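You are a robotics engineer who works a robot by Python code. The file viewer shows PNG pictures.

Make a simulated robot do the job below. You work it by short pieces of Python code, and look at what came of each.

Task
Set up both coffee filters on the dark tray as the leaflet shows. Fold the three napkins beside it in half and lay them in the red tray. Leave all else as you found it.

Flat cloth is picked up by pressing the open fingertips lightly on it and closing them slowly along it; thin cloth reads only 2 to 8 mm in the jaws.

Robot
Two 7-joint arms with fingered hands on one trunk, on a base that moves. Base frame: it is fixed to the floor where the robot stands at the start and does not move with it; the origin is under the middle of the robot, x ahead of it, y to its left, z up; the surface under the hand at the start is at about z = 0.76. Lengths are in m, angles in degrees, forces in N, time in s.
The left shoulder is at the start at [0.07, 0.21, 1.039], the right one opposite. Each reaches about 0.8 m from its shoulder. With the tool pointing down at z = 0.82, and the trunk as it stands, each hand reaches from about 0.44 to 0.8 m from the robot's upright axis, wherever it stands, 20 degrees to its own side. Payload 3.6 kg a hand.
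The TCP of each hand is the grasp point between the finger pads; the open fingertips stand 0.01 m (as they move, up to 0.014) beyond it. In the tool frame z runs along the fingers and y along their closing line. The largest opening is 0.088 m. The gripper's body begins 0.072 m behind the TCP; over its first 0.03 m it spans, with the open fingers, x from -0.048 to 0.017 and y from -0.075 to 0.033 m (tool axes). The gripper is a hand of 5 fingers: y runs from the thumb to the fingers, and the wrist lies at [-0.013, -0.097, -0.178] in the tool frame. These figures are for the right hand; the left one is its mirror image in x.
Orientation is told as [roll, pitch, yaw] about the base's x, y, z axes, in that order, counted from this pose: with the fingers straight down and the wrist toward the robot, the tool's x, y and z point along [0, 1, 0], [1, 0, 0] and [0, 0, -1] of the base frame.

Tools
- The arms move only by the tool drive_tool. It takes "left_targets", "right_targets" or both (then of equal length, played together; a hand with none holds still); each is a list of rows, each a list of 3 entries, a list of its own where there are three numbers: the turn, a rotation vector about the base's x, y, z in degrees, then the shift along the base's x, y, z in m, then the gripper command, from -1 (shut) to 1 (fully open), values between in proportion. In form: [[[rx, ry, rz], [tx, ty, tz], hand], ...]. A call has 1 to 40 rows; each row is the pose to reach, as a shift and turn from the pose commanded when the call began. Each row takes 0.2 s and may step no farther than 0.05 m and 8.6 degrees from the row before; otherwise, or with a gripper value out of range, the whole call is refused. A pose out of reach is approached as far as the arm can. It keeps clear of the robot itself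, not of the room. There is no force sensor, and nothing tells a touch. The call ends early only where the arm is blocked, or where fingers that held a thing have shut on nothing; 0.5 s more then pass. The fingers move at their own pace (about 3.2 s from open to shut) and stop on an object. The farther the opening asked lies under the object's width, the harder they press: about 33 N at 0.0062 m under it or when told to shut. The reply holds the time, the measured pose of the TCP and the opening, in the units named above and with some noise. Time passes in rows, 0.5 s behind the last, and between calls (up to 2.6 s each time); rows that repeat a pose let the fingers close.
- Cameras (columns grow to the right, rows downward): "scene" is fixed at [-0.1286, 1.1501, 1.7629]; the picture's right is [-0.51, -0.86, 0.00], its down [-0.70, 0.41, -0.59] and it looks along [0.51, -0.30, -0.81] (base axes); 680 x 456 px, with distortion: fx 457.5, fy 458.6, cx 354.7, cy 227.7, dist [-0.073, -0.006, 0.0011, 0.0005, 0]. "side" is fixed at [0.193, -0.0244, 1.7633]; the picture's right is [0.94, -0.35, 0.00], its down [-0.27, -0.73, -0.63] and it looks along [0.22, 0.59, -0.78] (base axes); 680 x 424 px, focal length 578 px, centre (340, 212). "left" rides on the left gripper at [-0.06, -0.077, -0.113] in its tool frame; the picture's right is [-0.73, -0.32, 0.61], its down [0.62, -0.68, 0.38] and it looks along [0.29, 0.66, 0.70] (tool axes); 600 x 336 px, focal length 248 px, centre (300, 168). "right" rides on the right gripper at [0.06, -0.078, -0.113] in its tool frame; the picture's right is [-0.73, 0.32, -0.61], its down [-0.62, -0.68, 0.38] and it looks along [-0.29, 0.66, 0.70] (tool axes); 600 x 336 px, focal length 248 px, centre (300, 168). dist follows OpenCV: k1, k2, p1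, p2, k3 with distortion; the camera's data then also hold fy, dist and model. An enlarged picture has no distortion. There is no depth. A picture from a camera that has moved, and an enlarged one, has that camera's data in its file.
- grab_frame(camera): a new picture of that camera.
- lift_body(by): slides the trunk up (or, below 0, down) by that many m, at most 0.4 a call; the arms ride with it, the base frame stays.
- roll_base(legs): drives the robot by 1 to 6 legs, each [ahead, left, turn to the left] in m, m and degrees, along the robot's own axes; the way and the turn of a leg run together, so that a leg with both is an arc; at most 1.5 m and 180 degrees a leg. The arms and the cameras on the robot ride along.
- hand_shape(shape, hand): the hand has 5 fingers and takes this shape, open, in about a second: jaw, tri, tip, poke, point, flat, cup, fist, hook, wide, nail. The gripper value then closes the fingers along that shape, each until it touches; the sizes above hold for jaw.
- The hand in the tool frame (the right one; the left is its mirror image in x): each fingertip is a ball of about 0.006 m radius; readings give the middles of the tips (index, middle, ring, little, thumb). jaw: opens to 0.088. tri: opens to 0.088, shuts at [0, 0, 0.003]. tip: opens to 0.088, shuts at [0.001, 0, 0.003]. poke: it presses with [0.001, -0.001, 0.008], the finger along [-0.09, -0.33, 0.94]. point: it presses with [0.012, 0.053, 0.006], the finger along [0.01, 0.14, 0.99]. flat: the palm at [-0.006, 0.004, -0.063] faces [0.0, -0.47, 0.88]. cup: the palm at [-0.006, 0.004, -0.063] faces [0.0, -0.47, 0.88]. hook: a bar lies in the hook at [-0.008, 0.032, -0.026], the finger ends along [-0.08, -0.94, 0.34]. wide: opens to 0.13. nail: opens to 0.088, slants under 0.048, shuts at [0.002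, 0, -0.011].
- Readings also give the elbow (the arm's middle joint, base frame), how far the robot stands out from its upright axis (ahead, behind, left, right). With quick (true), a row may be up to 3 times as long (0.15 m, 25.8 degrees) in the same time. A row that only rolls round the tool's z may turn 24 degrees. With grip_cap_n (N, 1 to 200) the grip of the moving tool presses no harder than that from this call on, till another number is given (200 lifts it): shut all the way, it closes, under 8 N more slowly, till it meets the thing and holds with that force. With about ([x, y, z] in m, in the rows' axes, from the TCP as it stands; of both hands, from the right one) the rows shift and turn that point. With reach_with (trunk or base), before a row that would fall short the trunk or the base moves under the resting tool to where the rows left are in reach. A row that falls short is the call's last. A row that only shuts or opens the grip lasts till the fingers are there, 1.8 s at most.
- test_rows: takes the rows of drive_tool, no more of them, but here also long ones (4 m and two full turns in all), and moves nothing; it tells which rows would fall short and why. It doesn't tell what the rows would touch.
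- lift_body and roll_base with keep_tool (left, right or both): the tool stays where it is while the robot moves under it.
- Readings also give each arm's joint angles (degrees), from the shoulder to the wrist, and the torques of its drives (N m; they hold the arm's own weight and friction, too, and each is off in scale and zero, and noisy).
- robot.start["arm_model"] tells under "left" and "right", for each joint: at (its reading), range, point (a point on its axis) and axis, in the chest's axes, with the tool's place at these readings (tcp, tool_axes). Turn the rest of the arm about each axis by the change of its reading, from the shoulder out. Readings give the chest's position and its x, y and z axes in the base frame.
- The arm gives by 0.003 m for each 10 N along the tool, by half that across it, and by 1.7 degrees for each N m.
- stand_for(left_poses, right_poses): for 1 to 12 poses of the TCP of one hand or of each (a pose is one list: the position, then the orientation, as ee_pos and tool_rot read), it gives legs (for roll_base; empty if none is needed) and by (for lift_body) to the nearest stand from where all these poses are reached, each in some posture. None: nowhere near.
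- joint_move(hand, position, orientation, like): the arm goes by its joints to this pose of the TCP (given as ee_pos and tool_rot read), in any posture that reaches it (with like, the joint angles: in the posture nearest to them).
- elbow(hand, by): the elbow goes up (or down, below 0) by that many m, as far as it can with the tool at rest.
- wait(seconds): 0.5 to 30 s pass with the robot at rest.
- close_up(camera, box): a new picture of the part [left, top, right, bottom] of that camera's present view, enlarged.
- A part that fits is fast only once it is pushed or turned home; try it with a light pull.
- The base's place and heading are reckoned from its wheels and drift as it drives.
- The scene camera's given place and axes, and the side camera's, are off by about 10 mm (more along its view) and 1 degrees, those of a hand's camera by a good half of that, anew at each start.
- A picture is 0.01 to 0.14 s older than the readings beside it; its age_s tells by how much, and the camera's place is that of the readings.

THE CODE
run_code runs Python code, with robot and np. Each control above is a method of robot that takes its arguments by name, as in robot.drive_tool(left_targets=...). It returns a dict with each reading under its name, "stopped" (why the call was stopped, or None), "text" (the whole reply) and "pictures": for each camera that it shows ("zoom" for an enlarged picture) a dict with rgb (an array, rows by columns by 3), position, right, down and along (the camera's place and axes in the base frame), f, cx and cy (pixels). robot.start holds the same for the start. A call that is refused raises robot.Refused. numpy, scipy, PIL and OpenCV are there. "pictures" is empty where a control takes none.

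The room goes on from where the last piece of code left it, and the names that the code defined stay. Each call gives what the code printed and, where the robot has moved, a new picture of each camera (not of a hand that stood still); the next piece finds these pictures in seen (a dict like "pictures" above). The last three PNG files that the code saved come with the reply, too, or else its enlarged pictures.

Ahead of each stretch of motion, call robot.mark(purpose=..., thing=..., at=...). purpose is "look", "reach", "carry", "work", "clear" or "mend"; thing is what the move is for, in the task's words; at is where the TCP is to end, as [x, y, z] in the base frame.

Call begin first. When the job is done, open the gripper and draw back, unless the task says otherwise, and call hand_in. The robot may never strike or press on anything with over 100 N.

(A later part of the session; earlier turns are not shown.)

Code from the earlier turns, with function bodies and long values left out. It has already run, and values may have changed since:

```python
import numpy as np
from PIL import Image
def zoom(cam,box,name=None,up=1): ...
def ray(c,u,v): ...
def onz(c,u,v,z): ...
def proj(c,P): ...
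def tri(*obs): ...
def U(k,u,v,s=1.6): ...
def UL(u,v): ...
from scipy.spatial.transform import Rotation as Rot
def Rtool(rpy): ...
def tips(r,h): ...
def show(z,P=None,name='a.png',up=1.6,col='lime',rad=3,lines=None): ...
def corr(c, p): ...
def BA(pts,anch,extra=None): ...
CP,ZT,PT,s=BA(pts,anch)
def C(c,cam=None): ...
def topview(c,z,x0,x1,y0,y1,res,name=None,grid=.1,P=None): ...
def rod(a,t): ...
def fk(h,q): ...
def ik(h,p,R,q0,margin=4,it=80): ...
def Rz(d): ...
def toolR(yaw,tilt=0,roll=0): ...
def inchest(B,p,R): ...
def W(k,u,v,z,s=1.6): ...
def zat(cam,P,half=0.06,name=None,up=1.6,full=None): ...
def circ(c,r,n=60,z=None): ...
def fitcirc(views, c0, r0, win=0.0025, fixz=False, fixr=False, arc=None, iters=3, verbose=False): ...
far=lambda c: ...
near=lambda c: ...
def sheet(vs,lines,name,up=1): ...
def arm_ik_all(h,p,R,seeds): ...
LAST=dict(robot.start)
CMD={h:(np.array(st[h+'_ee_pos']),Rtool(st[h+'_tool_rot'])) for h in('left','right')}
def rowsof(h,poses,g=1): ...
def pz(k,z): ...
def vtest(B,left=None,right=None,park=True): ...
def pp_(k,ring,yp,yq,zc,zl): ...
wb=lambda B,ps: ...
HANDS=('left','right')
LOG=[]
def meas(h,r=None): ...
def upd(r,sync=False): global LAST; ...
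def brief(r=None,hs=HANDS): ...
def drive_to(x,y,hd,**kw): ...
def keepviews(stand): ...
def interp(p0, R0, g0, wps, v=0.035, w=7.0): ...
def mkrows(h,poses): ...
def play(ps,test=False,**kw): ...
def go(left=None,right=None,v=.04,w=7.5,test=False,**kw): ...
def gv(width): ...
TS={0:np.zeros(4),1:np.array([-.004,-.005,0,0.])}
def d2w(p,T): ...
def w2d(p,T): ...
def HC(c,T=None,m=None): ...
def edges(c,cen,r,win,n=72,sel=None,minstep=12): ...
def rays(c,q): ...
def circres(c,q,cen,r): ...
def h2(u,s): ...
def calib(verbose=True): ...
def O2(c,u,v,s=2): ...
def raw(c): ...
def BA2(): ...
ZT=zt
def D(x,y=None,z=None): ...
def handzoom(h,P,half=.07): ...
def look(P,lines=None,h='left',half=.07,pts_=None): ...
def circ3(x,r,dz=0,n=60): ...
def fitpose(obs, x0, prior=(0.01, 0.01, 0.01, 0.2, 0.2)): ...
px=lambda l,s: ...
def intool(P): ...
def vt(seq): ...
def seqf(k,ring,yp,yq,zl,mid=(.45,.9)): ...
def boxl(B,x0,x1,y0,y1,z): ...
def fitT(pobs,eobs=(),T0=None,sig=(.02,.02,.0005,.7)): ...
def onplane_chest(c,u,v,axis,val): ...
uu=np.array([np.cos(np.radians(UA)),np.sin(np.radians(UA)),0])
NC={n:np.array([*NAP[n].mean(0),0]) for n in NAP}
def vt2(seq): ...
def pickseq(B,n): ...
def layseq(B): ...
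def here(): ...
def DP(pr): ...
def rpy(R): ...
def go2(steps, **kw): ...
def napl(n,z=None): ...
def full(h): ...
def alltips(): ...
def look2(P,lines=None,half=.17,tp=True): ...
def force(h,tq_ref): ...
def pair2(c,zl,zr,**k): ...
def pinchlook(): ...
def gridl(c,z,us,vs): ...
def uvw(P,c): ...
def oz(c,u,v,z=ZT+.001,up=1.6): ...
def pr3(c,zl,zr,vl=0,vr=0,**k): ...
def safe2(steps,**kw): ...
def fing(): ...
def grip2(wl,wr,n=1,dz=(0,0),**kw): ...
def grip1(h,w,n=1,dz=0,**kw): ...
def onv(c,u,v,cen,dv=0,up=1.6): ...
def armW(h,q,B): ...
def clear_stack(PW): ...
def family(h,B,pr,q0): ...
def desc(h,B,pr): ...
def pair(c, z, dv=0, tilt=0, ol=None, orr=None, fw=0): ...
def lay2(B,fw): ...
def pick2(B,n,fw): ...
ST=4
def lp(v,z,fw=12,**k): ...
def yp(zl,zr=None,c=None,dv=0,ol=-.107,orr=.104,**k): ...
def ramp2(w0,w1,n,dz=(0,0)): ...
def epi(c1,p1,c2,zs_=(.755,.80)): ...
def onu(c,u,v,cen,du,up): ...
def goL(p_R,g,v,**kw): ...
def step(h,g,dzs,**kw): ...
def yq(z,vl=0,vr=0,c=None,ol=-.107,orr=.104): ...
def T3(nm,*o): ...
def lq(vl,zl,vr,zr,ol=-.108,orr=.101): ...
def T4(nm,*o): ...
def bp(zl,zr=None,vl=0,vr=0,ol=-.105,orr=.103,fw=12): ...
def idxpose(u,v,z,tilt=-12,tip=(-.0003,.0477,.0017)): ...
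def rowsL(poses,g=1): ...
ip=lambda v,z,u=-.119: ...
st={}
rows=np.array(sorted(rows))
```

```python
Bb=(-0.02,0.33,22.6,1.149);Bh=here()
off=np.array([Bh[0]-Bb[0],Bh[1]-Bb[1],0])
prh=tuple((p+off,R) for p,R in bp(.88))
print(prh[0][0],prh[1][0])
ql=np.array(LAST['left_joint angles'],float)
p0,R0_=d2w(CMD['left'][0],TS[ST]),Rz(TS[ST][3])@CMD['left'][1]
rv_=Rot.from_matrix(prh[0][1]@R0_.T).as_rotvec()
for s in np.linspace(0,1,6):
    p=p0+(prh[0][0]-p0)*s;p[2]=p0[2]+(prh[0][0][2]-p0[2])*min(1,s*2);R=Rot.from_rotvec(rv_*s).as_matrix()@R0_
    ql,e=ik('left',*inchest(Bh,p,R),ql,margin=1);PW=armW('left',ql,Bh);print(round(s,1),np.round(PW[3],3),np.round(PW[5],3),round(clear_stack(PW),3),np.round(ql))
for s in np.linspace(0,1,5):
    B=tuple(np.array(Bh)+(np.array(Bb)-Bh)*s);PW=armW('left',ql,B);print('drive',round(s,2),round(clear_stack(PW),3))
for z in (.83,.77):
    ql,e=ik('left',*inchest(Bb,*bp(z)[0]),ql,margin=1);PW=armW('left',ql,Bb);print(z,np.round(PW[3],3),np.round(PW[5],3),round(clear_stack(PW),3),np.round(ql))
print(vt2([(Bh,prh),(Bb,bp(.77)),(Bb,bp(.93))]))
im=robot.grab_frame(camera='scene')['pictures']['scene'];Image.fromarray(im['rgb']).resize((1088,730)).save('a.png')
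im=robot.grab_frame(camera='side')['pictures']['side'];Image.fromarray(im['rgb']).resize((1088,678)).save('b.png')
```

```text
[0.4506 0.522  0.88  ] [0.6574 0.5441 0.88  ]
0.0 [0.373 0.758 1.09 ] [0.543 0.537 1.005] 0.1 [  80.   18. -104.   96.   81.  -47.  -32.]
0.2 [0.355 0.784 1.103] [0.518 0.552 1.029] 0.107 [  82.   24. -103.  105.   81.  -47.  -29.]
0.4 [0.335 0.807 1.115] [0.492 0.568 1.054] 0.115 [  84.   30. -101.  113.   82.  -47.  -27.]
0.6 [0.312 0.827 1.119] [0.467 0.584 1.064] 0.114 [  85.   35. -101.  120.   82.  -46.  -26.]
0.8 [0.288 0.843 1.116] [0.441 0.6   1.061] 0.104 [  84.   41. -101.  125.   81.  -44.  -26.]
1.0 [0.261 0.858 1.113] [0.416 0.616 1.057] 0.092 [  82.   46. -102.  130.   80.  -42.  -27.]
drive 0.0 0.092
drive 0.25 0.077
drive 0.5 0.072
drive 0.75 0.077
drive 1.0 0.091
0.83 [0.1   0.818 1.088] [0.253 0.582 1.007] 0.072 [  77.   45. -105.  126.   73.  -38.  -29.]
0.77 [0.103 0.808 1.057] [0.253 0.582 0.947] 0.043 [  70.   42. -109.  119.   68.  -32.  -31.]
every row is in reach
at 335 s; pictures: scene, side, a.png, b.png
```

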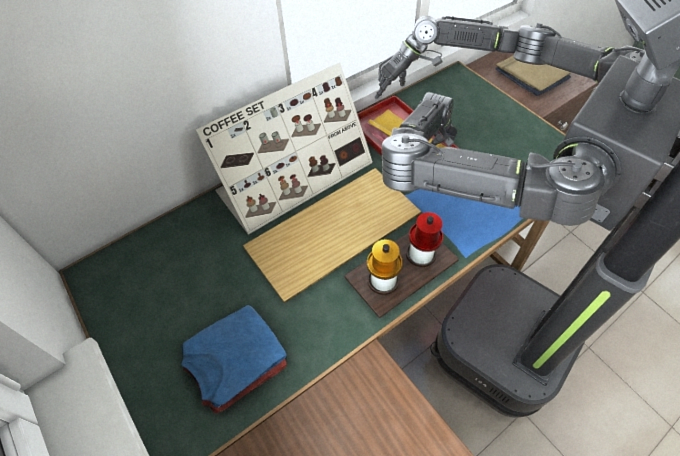

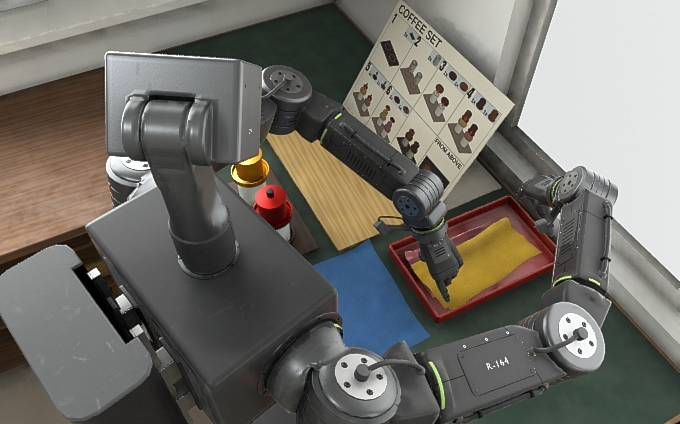

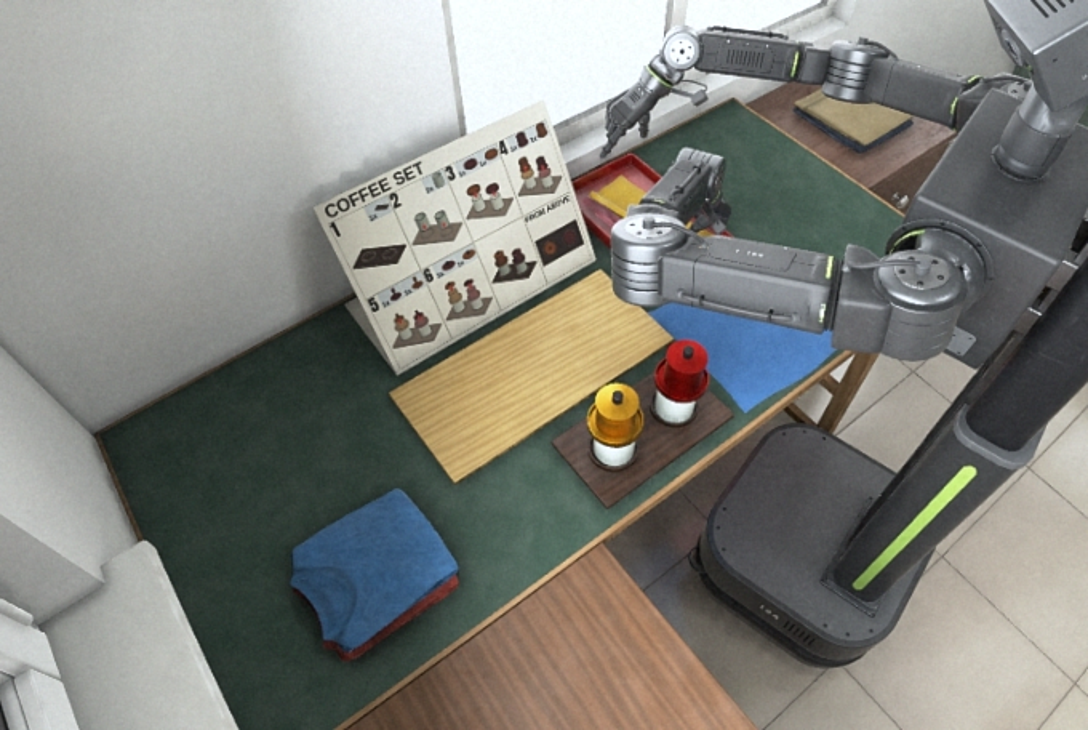

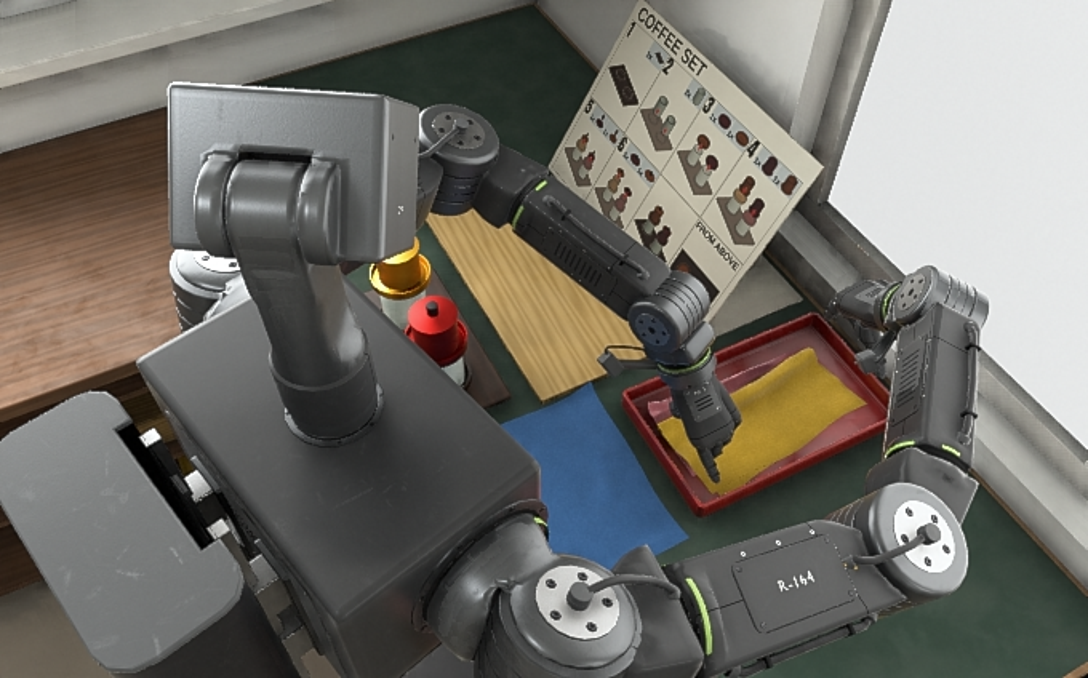

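```python
robot.mark(purpose='reach',thing='blue napkin',at=[float(x) for x in D(bp(.7685)[0][0])])
prh=tuple((p+off,R) for p,R in bp(.89))
p0=d2w(CMD['left'][0],TS[ST]);R0_=Rz(TS[ST][3])@CMD['left'][1];pr0=d2w(CMD['right'][0],TS[ST])
mid=((p0+(prh[0][0]-p0)*[.25,.25,.65],Rot.from_rotvec(Rot.from_matrix(prh[0][1]@R0_.T).as_rotvec()*.4).as_matrix()@R0_),(pr0+(prh[1][0]-pr0)*.35,prh[1][1]))
safe2([(mid,gv(.084),.03),(prh,gv(.077),.035)],grip_cap_n=200)
brief()
Bh=here();print('clr',clear_stack(armW('left',LAST['left_joint angles'],Bh)))
if LAST['left_elbow'][2]>1.07 and not LAST['stopped']:
    drive_to(-0.015,0.331,22.6);ST+=1;TS[ST]=TS[ST-1].copy();brief()
```

```text
t 338.4 stopped None base [0.141, 0.3654, 22.6] chest [0.1419, 0.3641, 1.1486]
  left [0.4536, 0.5341, 0.8901] [12.0, 0.0, -83.0] w 0.079 cmd [0.4535 0.5337 0.8896] q [83.8, 48.0, -100.5, 130.1, 82.9, -42.9, -29.2] elb [0.25, 0.863, 1.119]
  right [0.6593, 0.5586, 0.8892] [-12.1, 0.1, 96.9] w 0.0796 cmd [0.66   0.5589 0.8896] q [68.4, 30.6, -75.0, 93.4, 70.9, -55.9, -18.6] elb [0.576, 0.174, 1.053]
clr 0.09170990955864039
t 340.2 stopped None base [-0.0198, 0.3316, 22.7] chest [-0.0186, 0.3276, 1.1487]
  left [0.2932, 0.4972, 0.8905] [11.9, 0.1, -83.1] w 0.0788 cmd [0.2932 0.4972 0.8905] q [83.8, 48.0, -100.5, 130.1, 83.0, -43.0, -29.1] elb [0.092, 0.826, 1.119]
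  right [0.4993, 0.5213, 0.8902] [-12.2, 0.0, 96.8] w 0.0796 cmd [0.4993 0.5213 0.8902] q [68.4, 30.6, -74.9, 93.5, 71.0, -55.9, -18.6] elb [0.417, 0.137, 1.054]
at 340 s; pictures: scene, right, left, side
```

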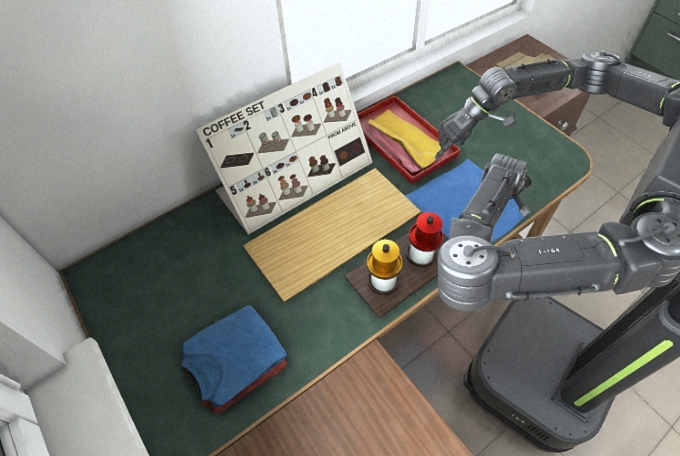

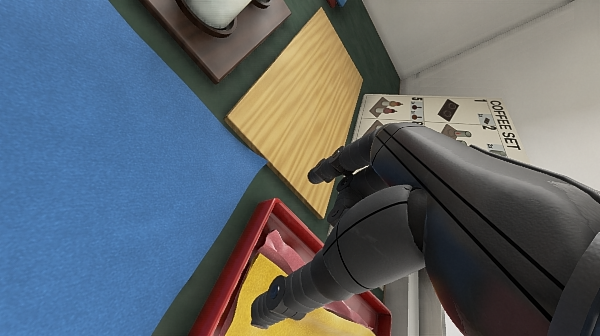

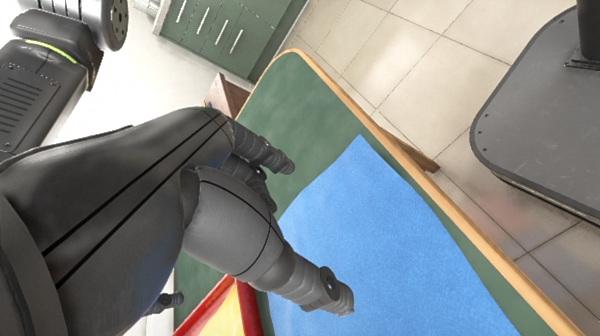

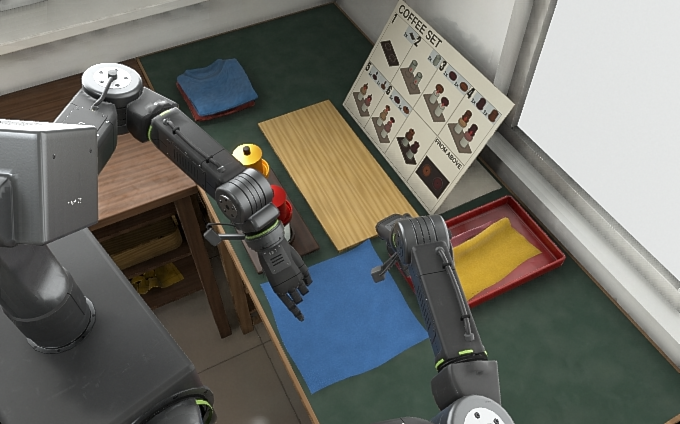

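```python
Vl=full('left');Vr=full('right')
P=np.array(list(PT.values()))
show(HC(Vl),P,'a.png',2);show(HC(Vr),P,'b.png',2)
zs=C(zat('side',[.392,.499,.763],.17));show(zs,np.vstack([P,alltips()]),'c.png')
for nm,V in(('l',Vl),('r',Vr)):
    for k in('b_mm','b_mp','b_pm','b_pp','bd_mm','bd_pm','dt_pm','rt_mp','rt_mm'):
        print(nm,k,np.round(proj(HC(V),PT[k])[0],1))
```

```text
l b_mm [359.6 135.6]
l b_mp [585.1 420.3]
l b_pm [255.2 250.1]
l b_pp [298.3 486.3]
l bd_mm [352.4 477.2]
l bd_pm [237.2 507.6]
l dt_pm [398.8 526.2]
l rt_mp [258.8 433.1]
l rt_mm [235.8 267.5]
r b_mm [-1329.7   129.6]
r b_mp [ 68.6 -45.8]
r b_pm [ 90.8 436.1]
r b_pp [266.4 160. ]
r bd_mm [224.6 114.4]
r bd_pm [322.5 217.8]
r dt_pm [216.5  79.8]
r rt_mp [274.5 197. ]
r rt_mm [158.8 422.3]
at 340 s; pictures: a.png, b.png, c.png
```

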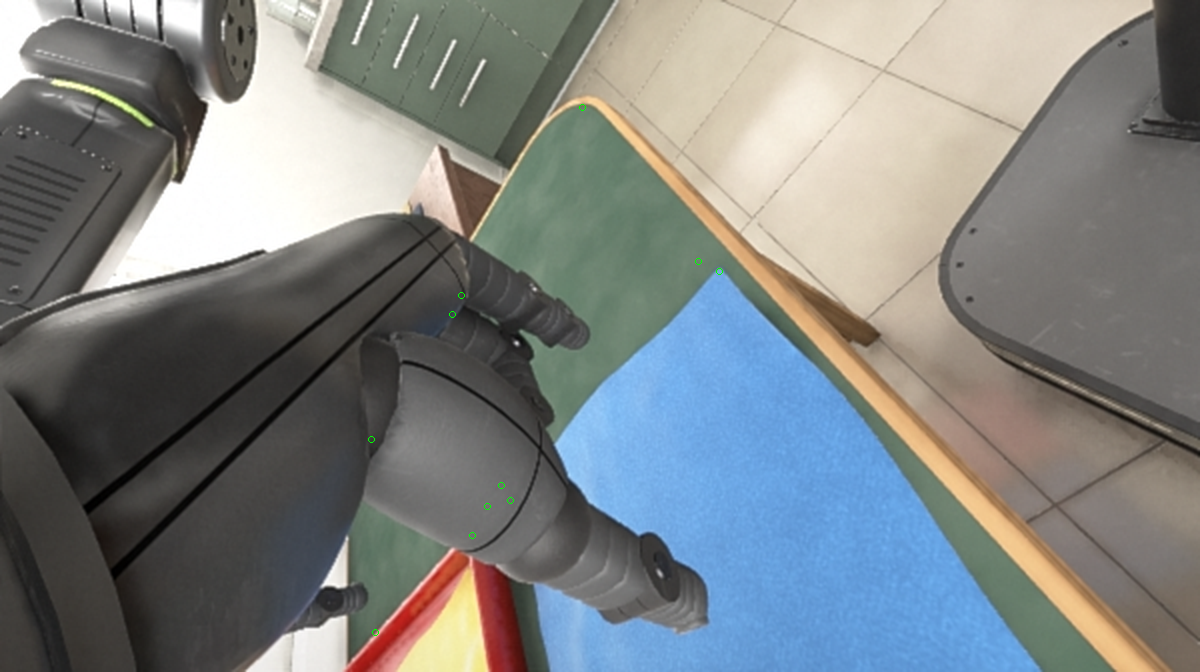

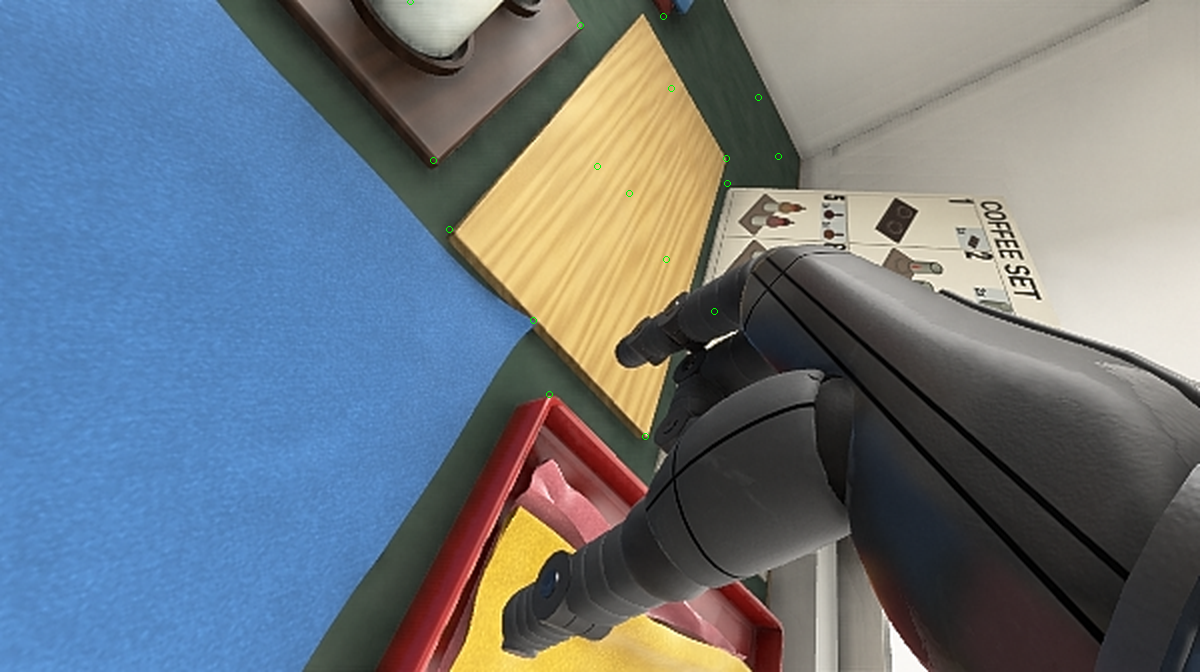

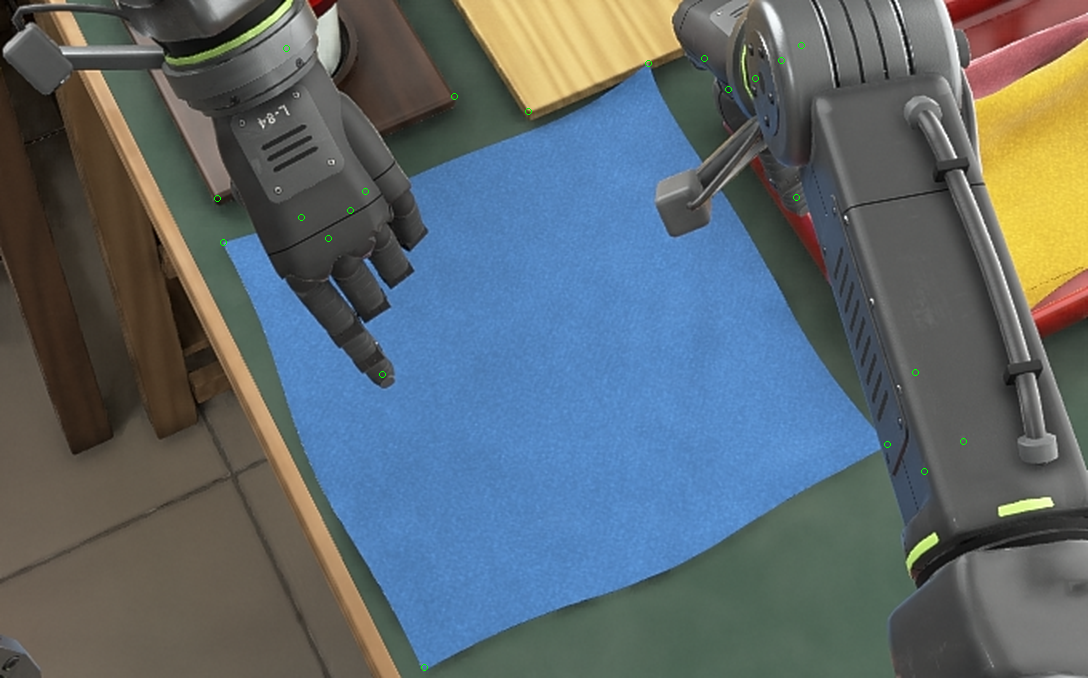

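```python
h2=lambda u,v:((u+.5)/2-.5,(v+.5)/2-.5)
obs=[(Vl,*h2(719.5,269),PT['b_mm'],1.),(Vr,*h2(535,323),PT['b_pp'],1.),(Vr,*h2(455,233),PT['bd_mm'],1.5),(Vr,*h2(646,437),PT['bd_pm'],1.),(Vr,*h2(433,162),PT['dt_pm'],1.),(Vr,*h2(550,396),PT['rt_mp'],1.5)]
T,res=fitT(obs);print(TS[ST],T,np.round(res,1));TS[ST]=T
c=NC['blue']
# napkin outline from the side picture
import cv2
rgb=zs['rgb'].astype(int);m=((rgb[...,2]-rgb[...,0])>50).astype(np.uint8)
cs,_=cv2.findContours(m,cv2.RETR_EXTERNAL,cv2.CHAIN_APPROX_NONE);cn=max(cs,key=len)[:,0]
E=uvw(np.array([onz(zs,u,v,ZT+.001) for u,v in cn]),c)
for v in(-.1,-.07,-.045,0,.045,.07,.1):
    s=E[np.abs(E[:,1]-v)<.003];print('v',v,'u',s[:,0].min(),s[:,0].max())
for u in(-.11,-.1,-.08,-.04,0,.04,.08,.1,.11):
    s=E[np.abs(E[:,0]-u)<.003];print('u',u,'v',s[:,1].min(),s[:,1].max())
for nm,V,q in(('l',Vl,[(800,350),(860,415),(905,480),(950,550),(1020,650)]),('r',Vr,[(500,367),(450,450),(400,530),(350,597),(310,665),(230,10),(330,125),(420,225)])):
    print(nm,uvw(np.array([oz(HC(V),u,v,up=2) for u,v in q]),c))
```

```text
[ 0.0003 -0.011   0.0004 -0.85  ] [-0.0008 -0.0103  0.0003 -0.7177] [-0.1  0.  -0.2  0.2 -0.2  1.2 -0.7 -0.3 -1.6 -0.6 -0.1  0.6  0.5 -0.1 -0.1  0.2]
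v -0.1 u -0.1254 0.1208
v -0.07 u -0.1277 0.1185
v -0.045 u -0.1303 0.1187
v 0 u -0.1313 0.1219
v 0.045 u -0.127 0.0872
v 0.07 u -0.1246 0.1225
v 0.1 u -0.1234 0.1231
u -0.11 v -0.1257 0.1251
u -0.1 v -0.1254 0.0844
u -0.08 v -0.1256 0.0515
u -0.04 v -0.1298 0.0808
u 0 v -0.1329 0.1206
u 0.04 v -0.13 0.1196
u 0.08 v -0.1257 0.1199
u 0.1 v -0.1249 0.124
u 0.11 v -0.1243 0.1256
l [[-0.1312 -0.052   0.7626]
 [-0.1332 -0.0097  0.7626]
 [-0.1304  0.021   0.7626]
 [-0.1269  0.048   0.7626]
 [-0.1243  0.0803  0.7626]]
r [[ 0.1247  0.0896  0.7626]
 [ 0.1254  0.0318  0.7626]
 [ 0.1251 -0.0116  0.7626]
 [ 0.1219 -0.0424  0.7626]
 [ 0.1229 -0.0668  0.7626]
 [-0.0814  0.1258  0.7626]
 [-0.023   0.1221  0.7626]
 [ 0.0393  0.1198  0.7626]]
at 340 s; pictures: none, as the robot has not moved
```

```python
def bq(zl,zr=None,vl=0.,vr=.0005,tl=0.,tr=0.):
    zr=zl if zr is None else zr;dz=TS[ST][2]
    return (pair(NC['blue'],zl+dz,dv=vl,tilt=tl,fw=12,ol=-.110,orr=.103)[0],pair(NC['blue'],zr+dz,dv=vr,tilt=tr,fw=12,ol=-.110,orr=.103)[1])
print(DP(bq(.7684,.7690)[0])[0],DP(bq(.7684,.7690)[1])[0])
robot.mark(purpose='reach',thing='blue napkin',at=[float(x) for x in DP(bq(.7684)[0])[0]])
safe2([(bq(.79,tl=.5,tr=-.5),gv(.074),.03),(bq(.7745,.775,tl=.5,tr=-.5),gv(.074),.009)])
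tq0={h:np.array(LAST[h+'_joint torques']) for h in HANDS}
brief();fing();print('clr',clear_stack(armW('left',LAST['left_joint angles'],here())))
Z={h:np.array(LAST[h+'_fingertips'])[[0,4],2].mean() for h in HANDS};print(Z)
zl=.7701-(.0034-Z['left'])-.0004;zr=.7707-(.0036-Z['right'])-.0004
zl=float(np.clip(zl,.7682,.7693));zr=float(np.clip(zr,.7688,.7700));print(zl,zr)
safe2([(bq(zl,zr,tl=.5,tr=-.5),gv(.074),.003)]);brief();fing()
a,b,l,r=look2([.392,.499,.77],half=.17)
```

```text
[0.2867 0.4966 0.7684] [0.4981 0.5223 0.769 ]
t 341.9 stopped None base [-0.0198, 0.3316, 22.7] chest [-0.0175, 0.328, 1.1486]
  left [0.2879, 0.4969, 0.7741] [12.1, -0.3, -83.1] w 0.0743 cmd [0.2867 0.4966 0.7745] q [69.0, 44.8, -106.6, 120.1, 68.7, -33.4, -32.8] elb [0.091, 0.813, 1.056]
  right [0.4992, 0.5228, 0.7742] [-11.8, -0.6, 96.9] w 0.0727 cmd [0.4981 0.5223 0.775 ] q [57.5, 27.1, -77.9, 82.9, 66.4, -44.0, -26.0] elb [0.394, 0.147, 1.0]
left z 0.7741 w 0.0743 idx [0.     0.0428 0.003 ] mid [ 0.0073 -0.0037 -0.0399] th [ 0.0001 -0.043   0.0026] F [0. 0. 0.]
right z 0.7742 w 0.0727 idx [-0.0011  0.0421  0.0037] mid [-0.0073 -0.0037 -0.04  ] th [ 0.0008 -0.0443  0.0018] F [0. 0. 0.]
clr 0.04166201597053177
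{'left': np.float64(0.0028), 'right': np.float64(0.00275)}
0.7691 0.7694500000000001
t 342.7 stopped None base [-0.0198, 0.3316, 22.7] chest [-0.0179, 0.3278, 1.1487]
  left [0.2875, 0.4969, 0.7694] [12.1, -0.2, -83.1] w 0.0743 cmd [0.2867 0.4966 0.7691] q [68.5, 44.6, -106.7, 119.4, 68.3, -33.1, -33.0] elb [0.091, 0.8121, 1.054]
  right [0.4985, 0.5225, 0.7699] [-11.8, -0.5, 96.9] w 0.0727 cmd [0.4981 0.5223 0.7695] q [57.1, 26.9, -78.0, 82.3, 66.3, -43.6, -26.3] elb [0.393, 0.147, 0.998]
left z 0.7694 w 0.0743 idx [0.     0.0428 0.003 ] mid [ 0.0073 -0.0037 -0.0399] th [ 0.0006 -0.0445  0.0032] F [-1.8  2.6  3.7]
right z 0.7699 w 0.0727 idx [-0.0011  0.0421  0.0037] mid [-0.0073 -0.0037 -0.04  ] th [-0.0003 -0.0438  0.002 ] F [-1.9 -1.   2.2]
at 343 s; pictures: scene, right, left, side, a.png, b.png, c.png
```

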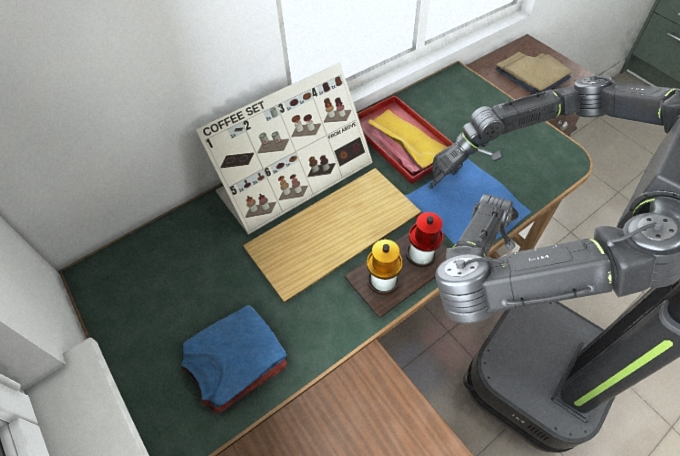

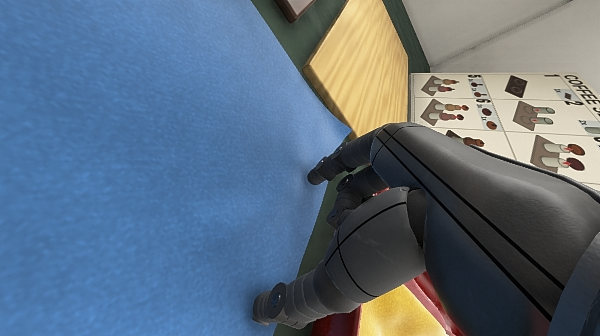

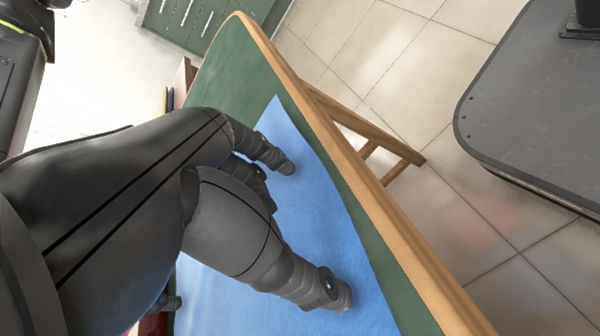

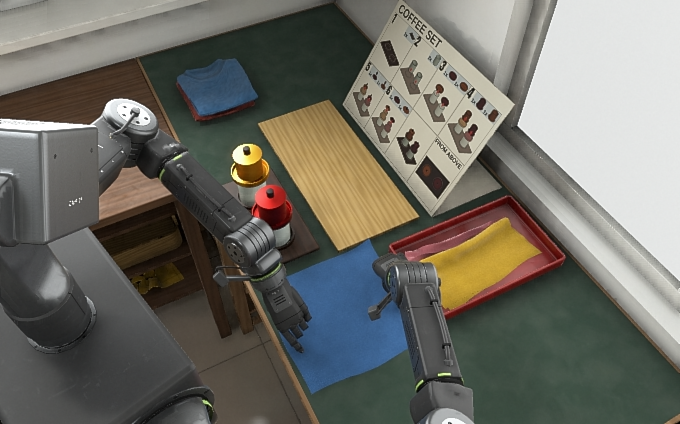

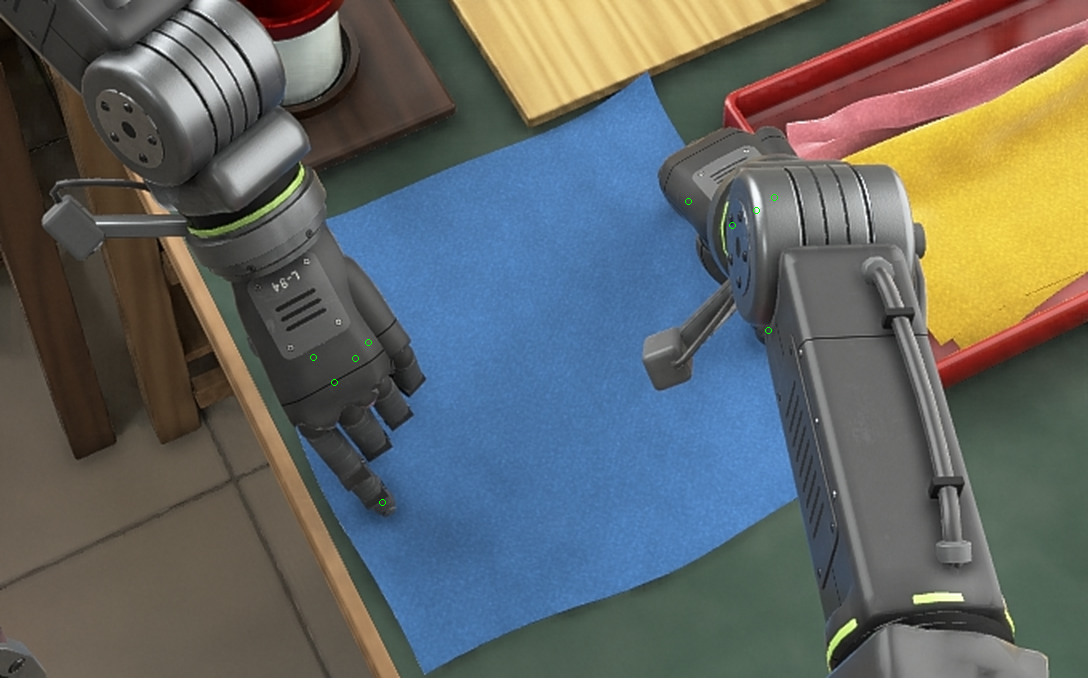

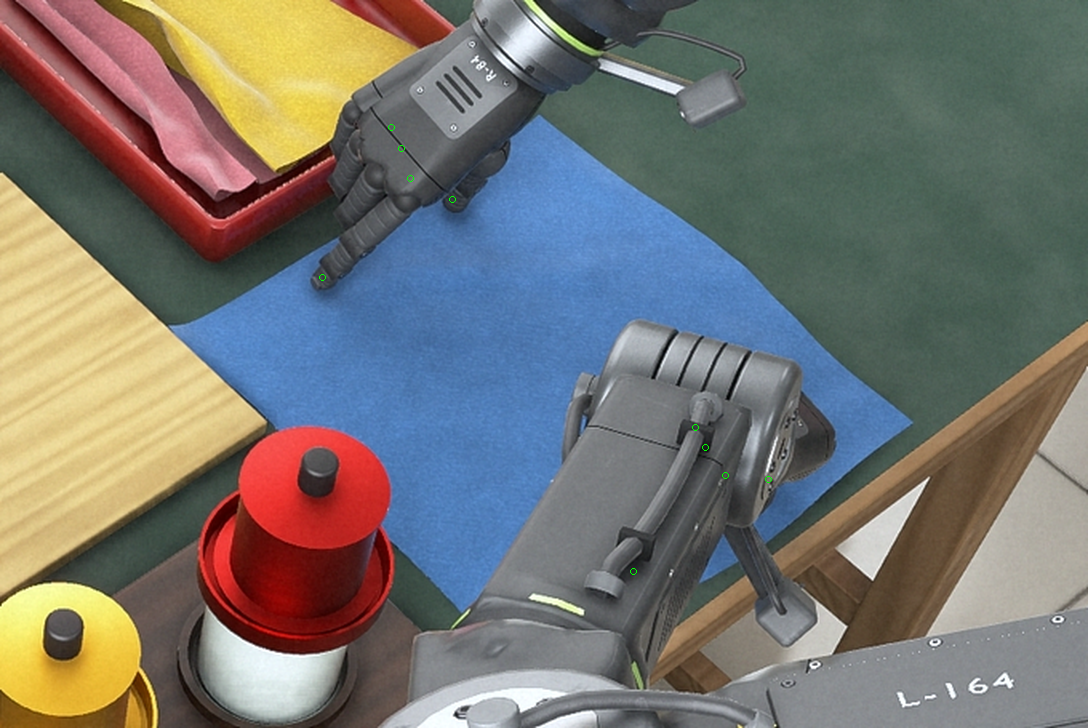

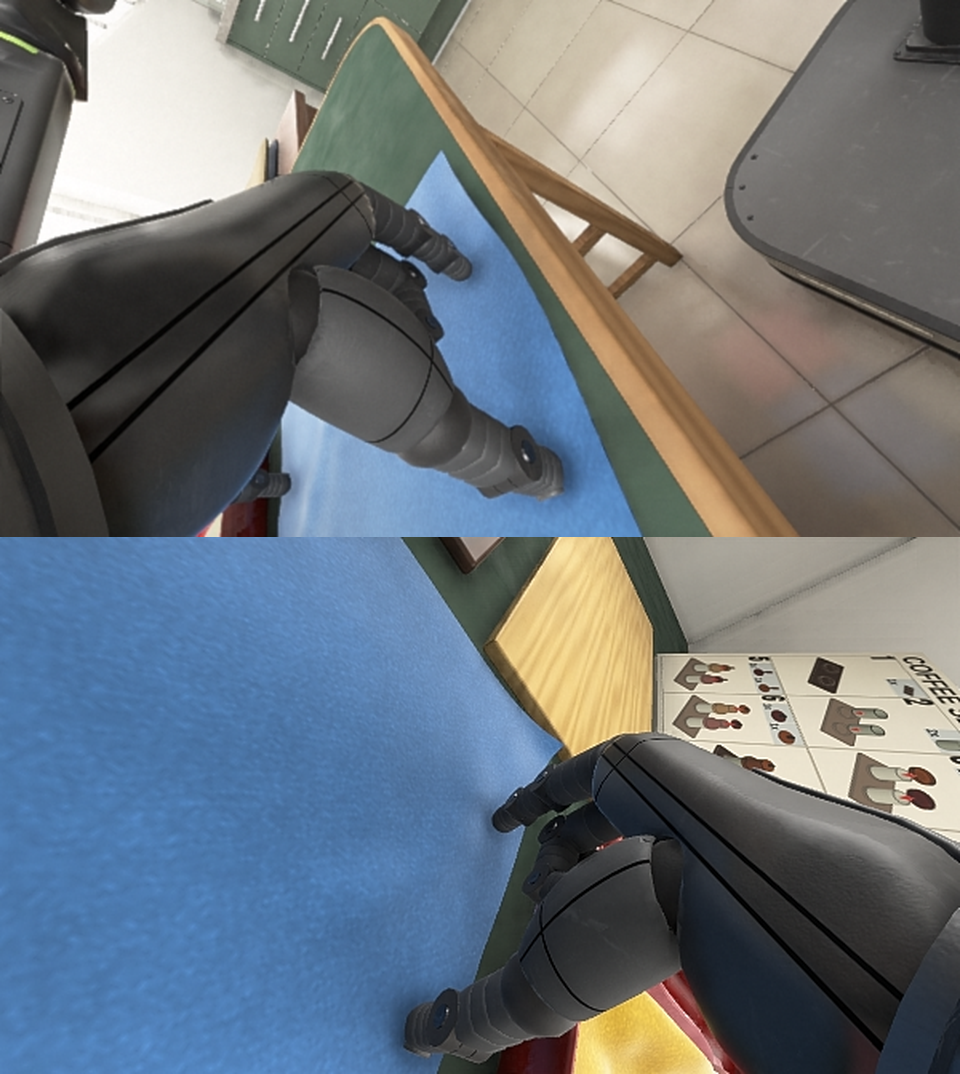

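```python
robot.mark(purpose='work',thing='blue napkin',at=[float(x) for x in CMD['left'][0]])
grip2(.042,.042,1,dz=(-.0002,-.0003))
a,b,l,r=look2([.392,.499,.77],half=.17,tp=False)
```

```text
t 344.6 stopped stopped in row 1 (left hand): the held thing left the tool; the commanded pose is now the measured one
left z 0.7696 w 0.0525 idx [0.0001 0.0301 0.0024] mid [ 0.0074 -0.0034 -0.0406] th [-0.0001 -0.0359  0.0021] F [-0.8 -0.4  2.6]
right z 0.7708 w 0.0483 idx [-0.0002  0.0296  0.0044] mid [-0.0073 -0.0037 -0.04  ] th [ 0.0004 -0.0311  0.0031] F [0.1 0.5 1.5]
at 345 s; pictures: scene, right, left, side, a.png, b.png, c.png
```

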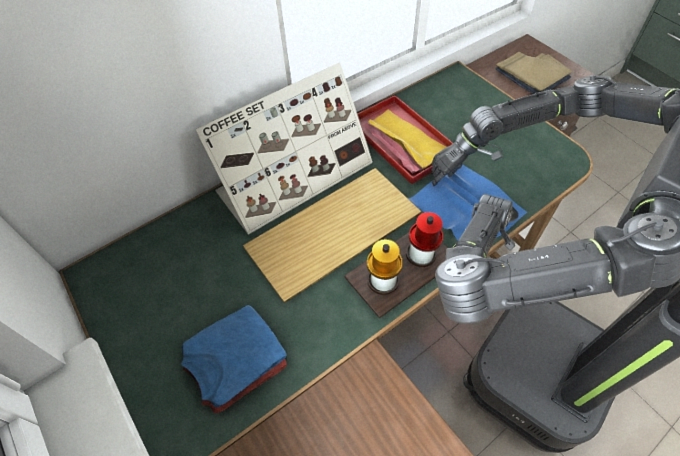

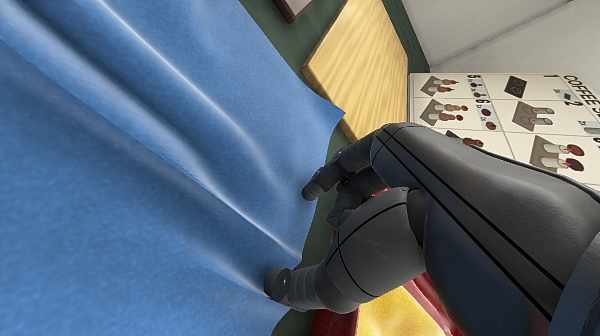

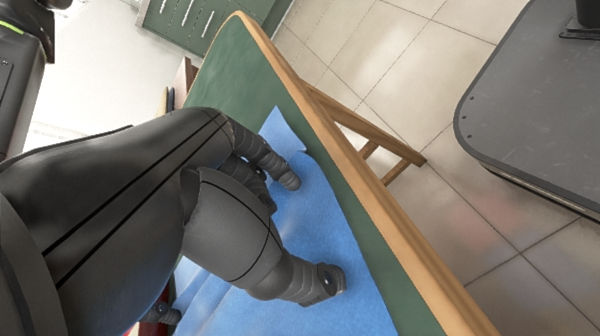

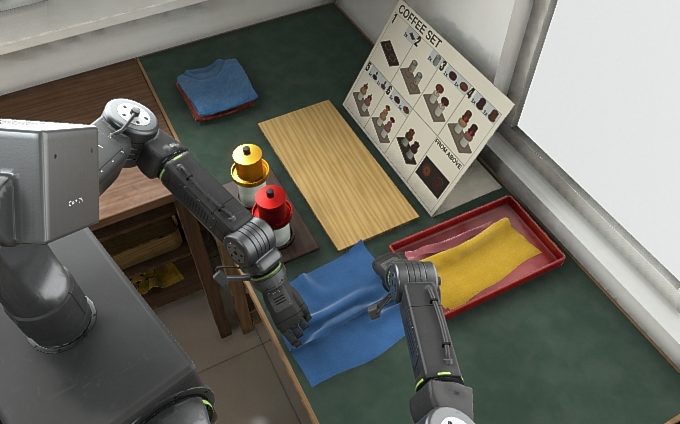

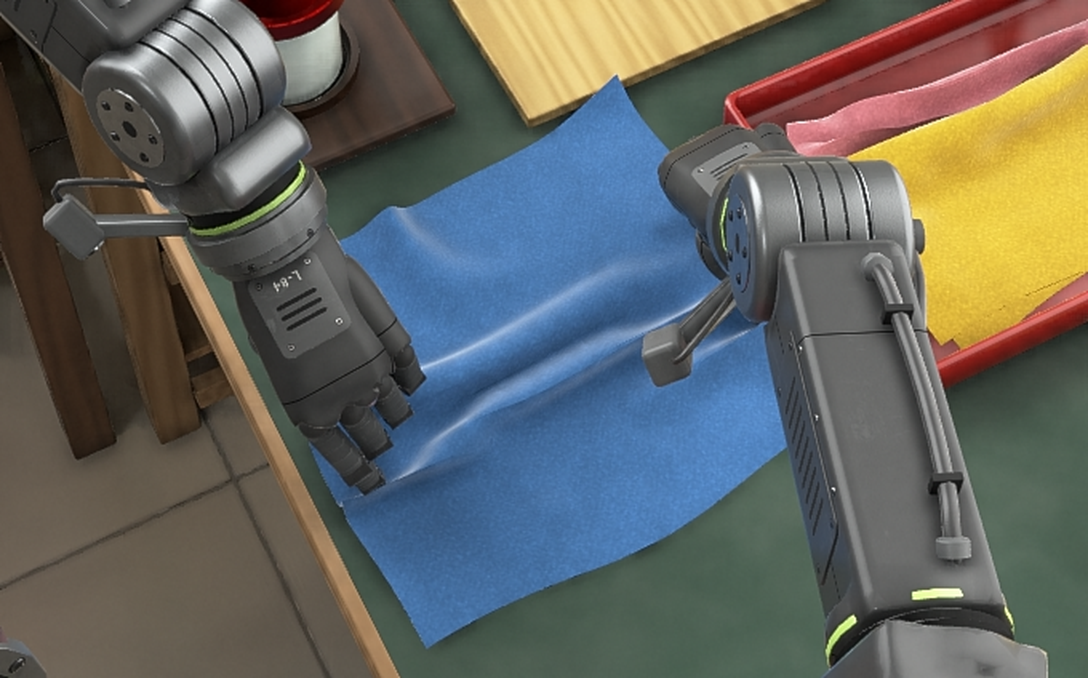

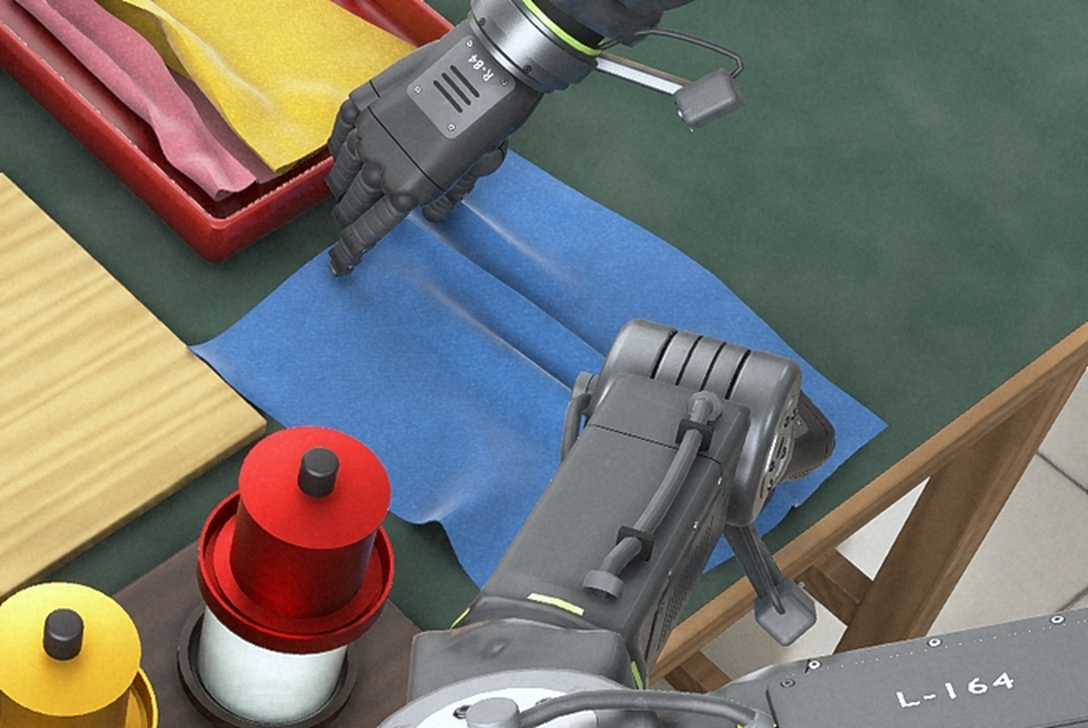

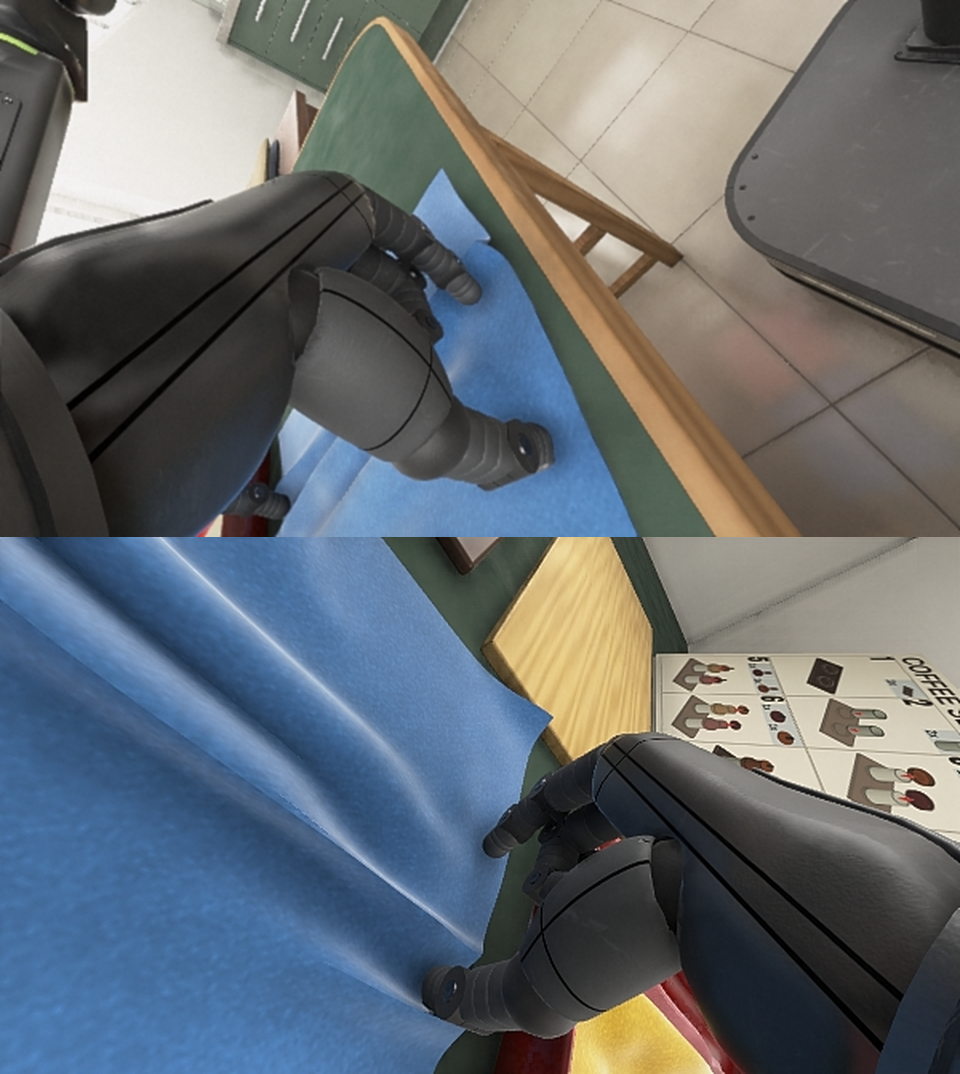

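```python
c=NC['blue']
def TB(nm,*o):
    p,e=tri(*[(cc,*px(q,1.6)) for cc,q in o]);print(nm,uvw(p,c),np.round(e,4));return p
TB('mm',(a,(428,648)),(b,(887,425)),(l,(443,168)))
TB('pp',(a,(616,75)),(b,(188,347)),(r,(553,717-537.6)))
TB('near ridge',(a,(341,503)),(b,(797,506)),(l,(490,241)))
print('tips',uvw(alltips()[[0,4,5,9]],c))
for nm,cc,q in (('a',a,[(783,453),(690,520),(600,568),(345,238),(430,195),(540,147),(312,447)]),('r',r,[(483,950-537.6),(500,890-537.6),(512,810-537.6),(460,1040-537.6),(435,1073-537.6)]),('l',l,[(510,265),(540,320),(570,380),(600,450),(635,535)]),('b',b,[(510,152),(475,582),(395,512)])):
    print(nm,uvw(np.array([oz(cc,u,v) for u,v in q]),c))
zl=handzoom('left',d2w(meas('left')[0],TS[ST]),.075);zr=handzoom('right',d2w(meas('right')[0],TS[ST]),.075)
show(HC(zl),None,'a.png',2);show(HC(zr),None,'b.png',2)
zs=C(zat('side',np.r_[c[:2],.77]-uu*.08,.08));show(zs,None,'c.png')
```

```text
mm [[-0.1189 -0.1157  0.7621]] [0.0007 0.0011 0.0017]
pp [[0.1069 0.128  0.7753]] [0.0009 0.0007 0.0015]
near ridge [[-0.1288 -0.0371  0.7718]] [0.002  0.0009 0.0023]
tips [[-0.108  -0.03    0.7677]
 [-0.1084  0.036   0.7676]
 [ 0.105   0.0317  0.7671]
 [ 0.1042 -0.029   0.7677]]
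a [[ 0.078  -0.103   0.7626]
 [ 0.0204 -0.1137  0.7626]
 [-0.0293 -0.1163  0.7626]
 [-0.0653  0.1048  0.7626]
 [-0.0143  0.1095  0.7626]
 [ 0.0516  0.1113  0.7626]
 [-0.127   0.0017  0.7626]]
r [[ 0.1264 -0.0049  0.7626]
 [ 0.1248  0.0223  0.7626]
 [ 0.1154  0.0631  0.7626]
 [ 0.1293 -0.0361  0.7626]
 [ 0.1234 -0.0481  0.7626]]
l [[-0.1291 -0.0279  0.7626]
 [-0.1293  0.0008  0.7626]
 [-0.1286  0.0246  0.7626]
 [-0.1266  0.0458  0.7626]
 [-0.1243  0.066   0.7626]]
b [[ 0.1137 -0.0932  0.7626]
 [-0.0683  0.104   0.7626]
 [-0.0181  0.1068  0.7626]]
at 345 s; pictures: a.png, b.png, c.png
```

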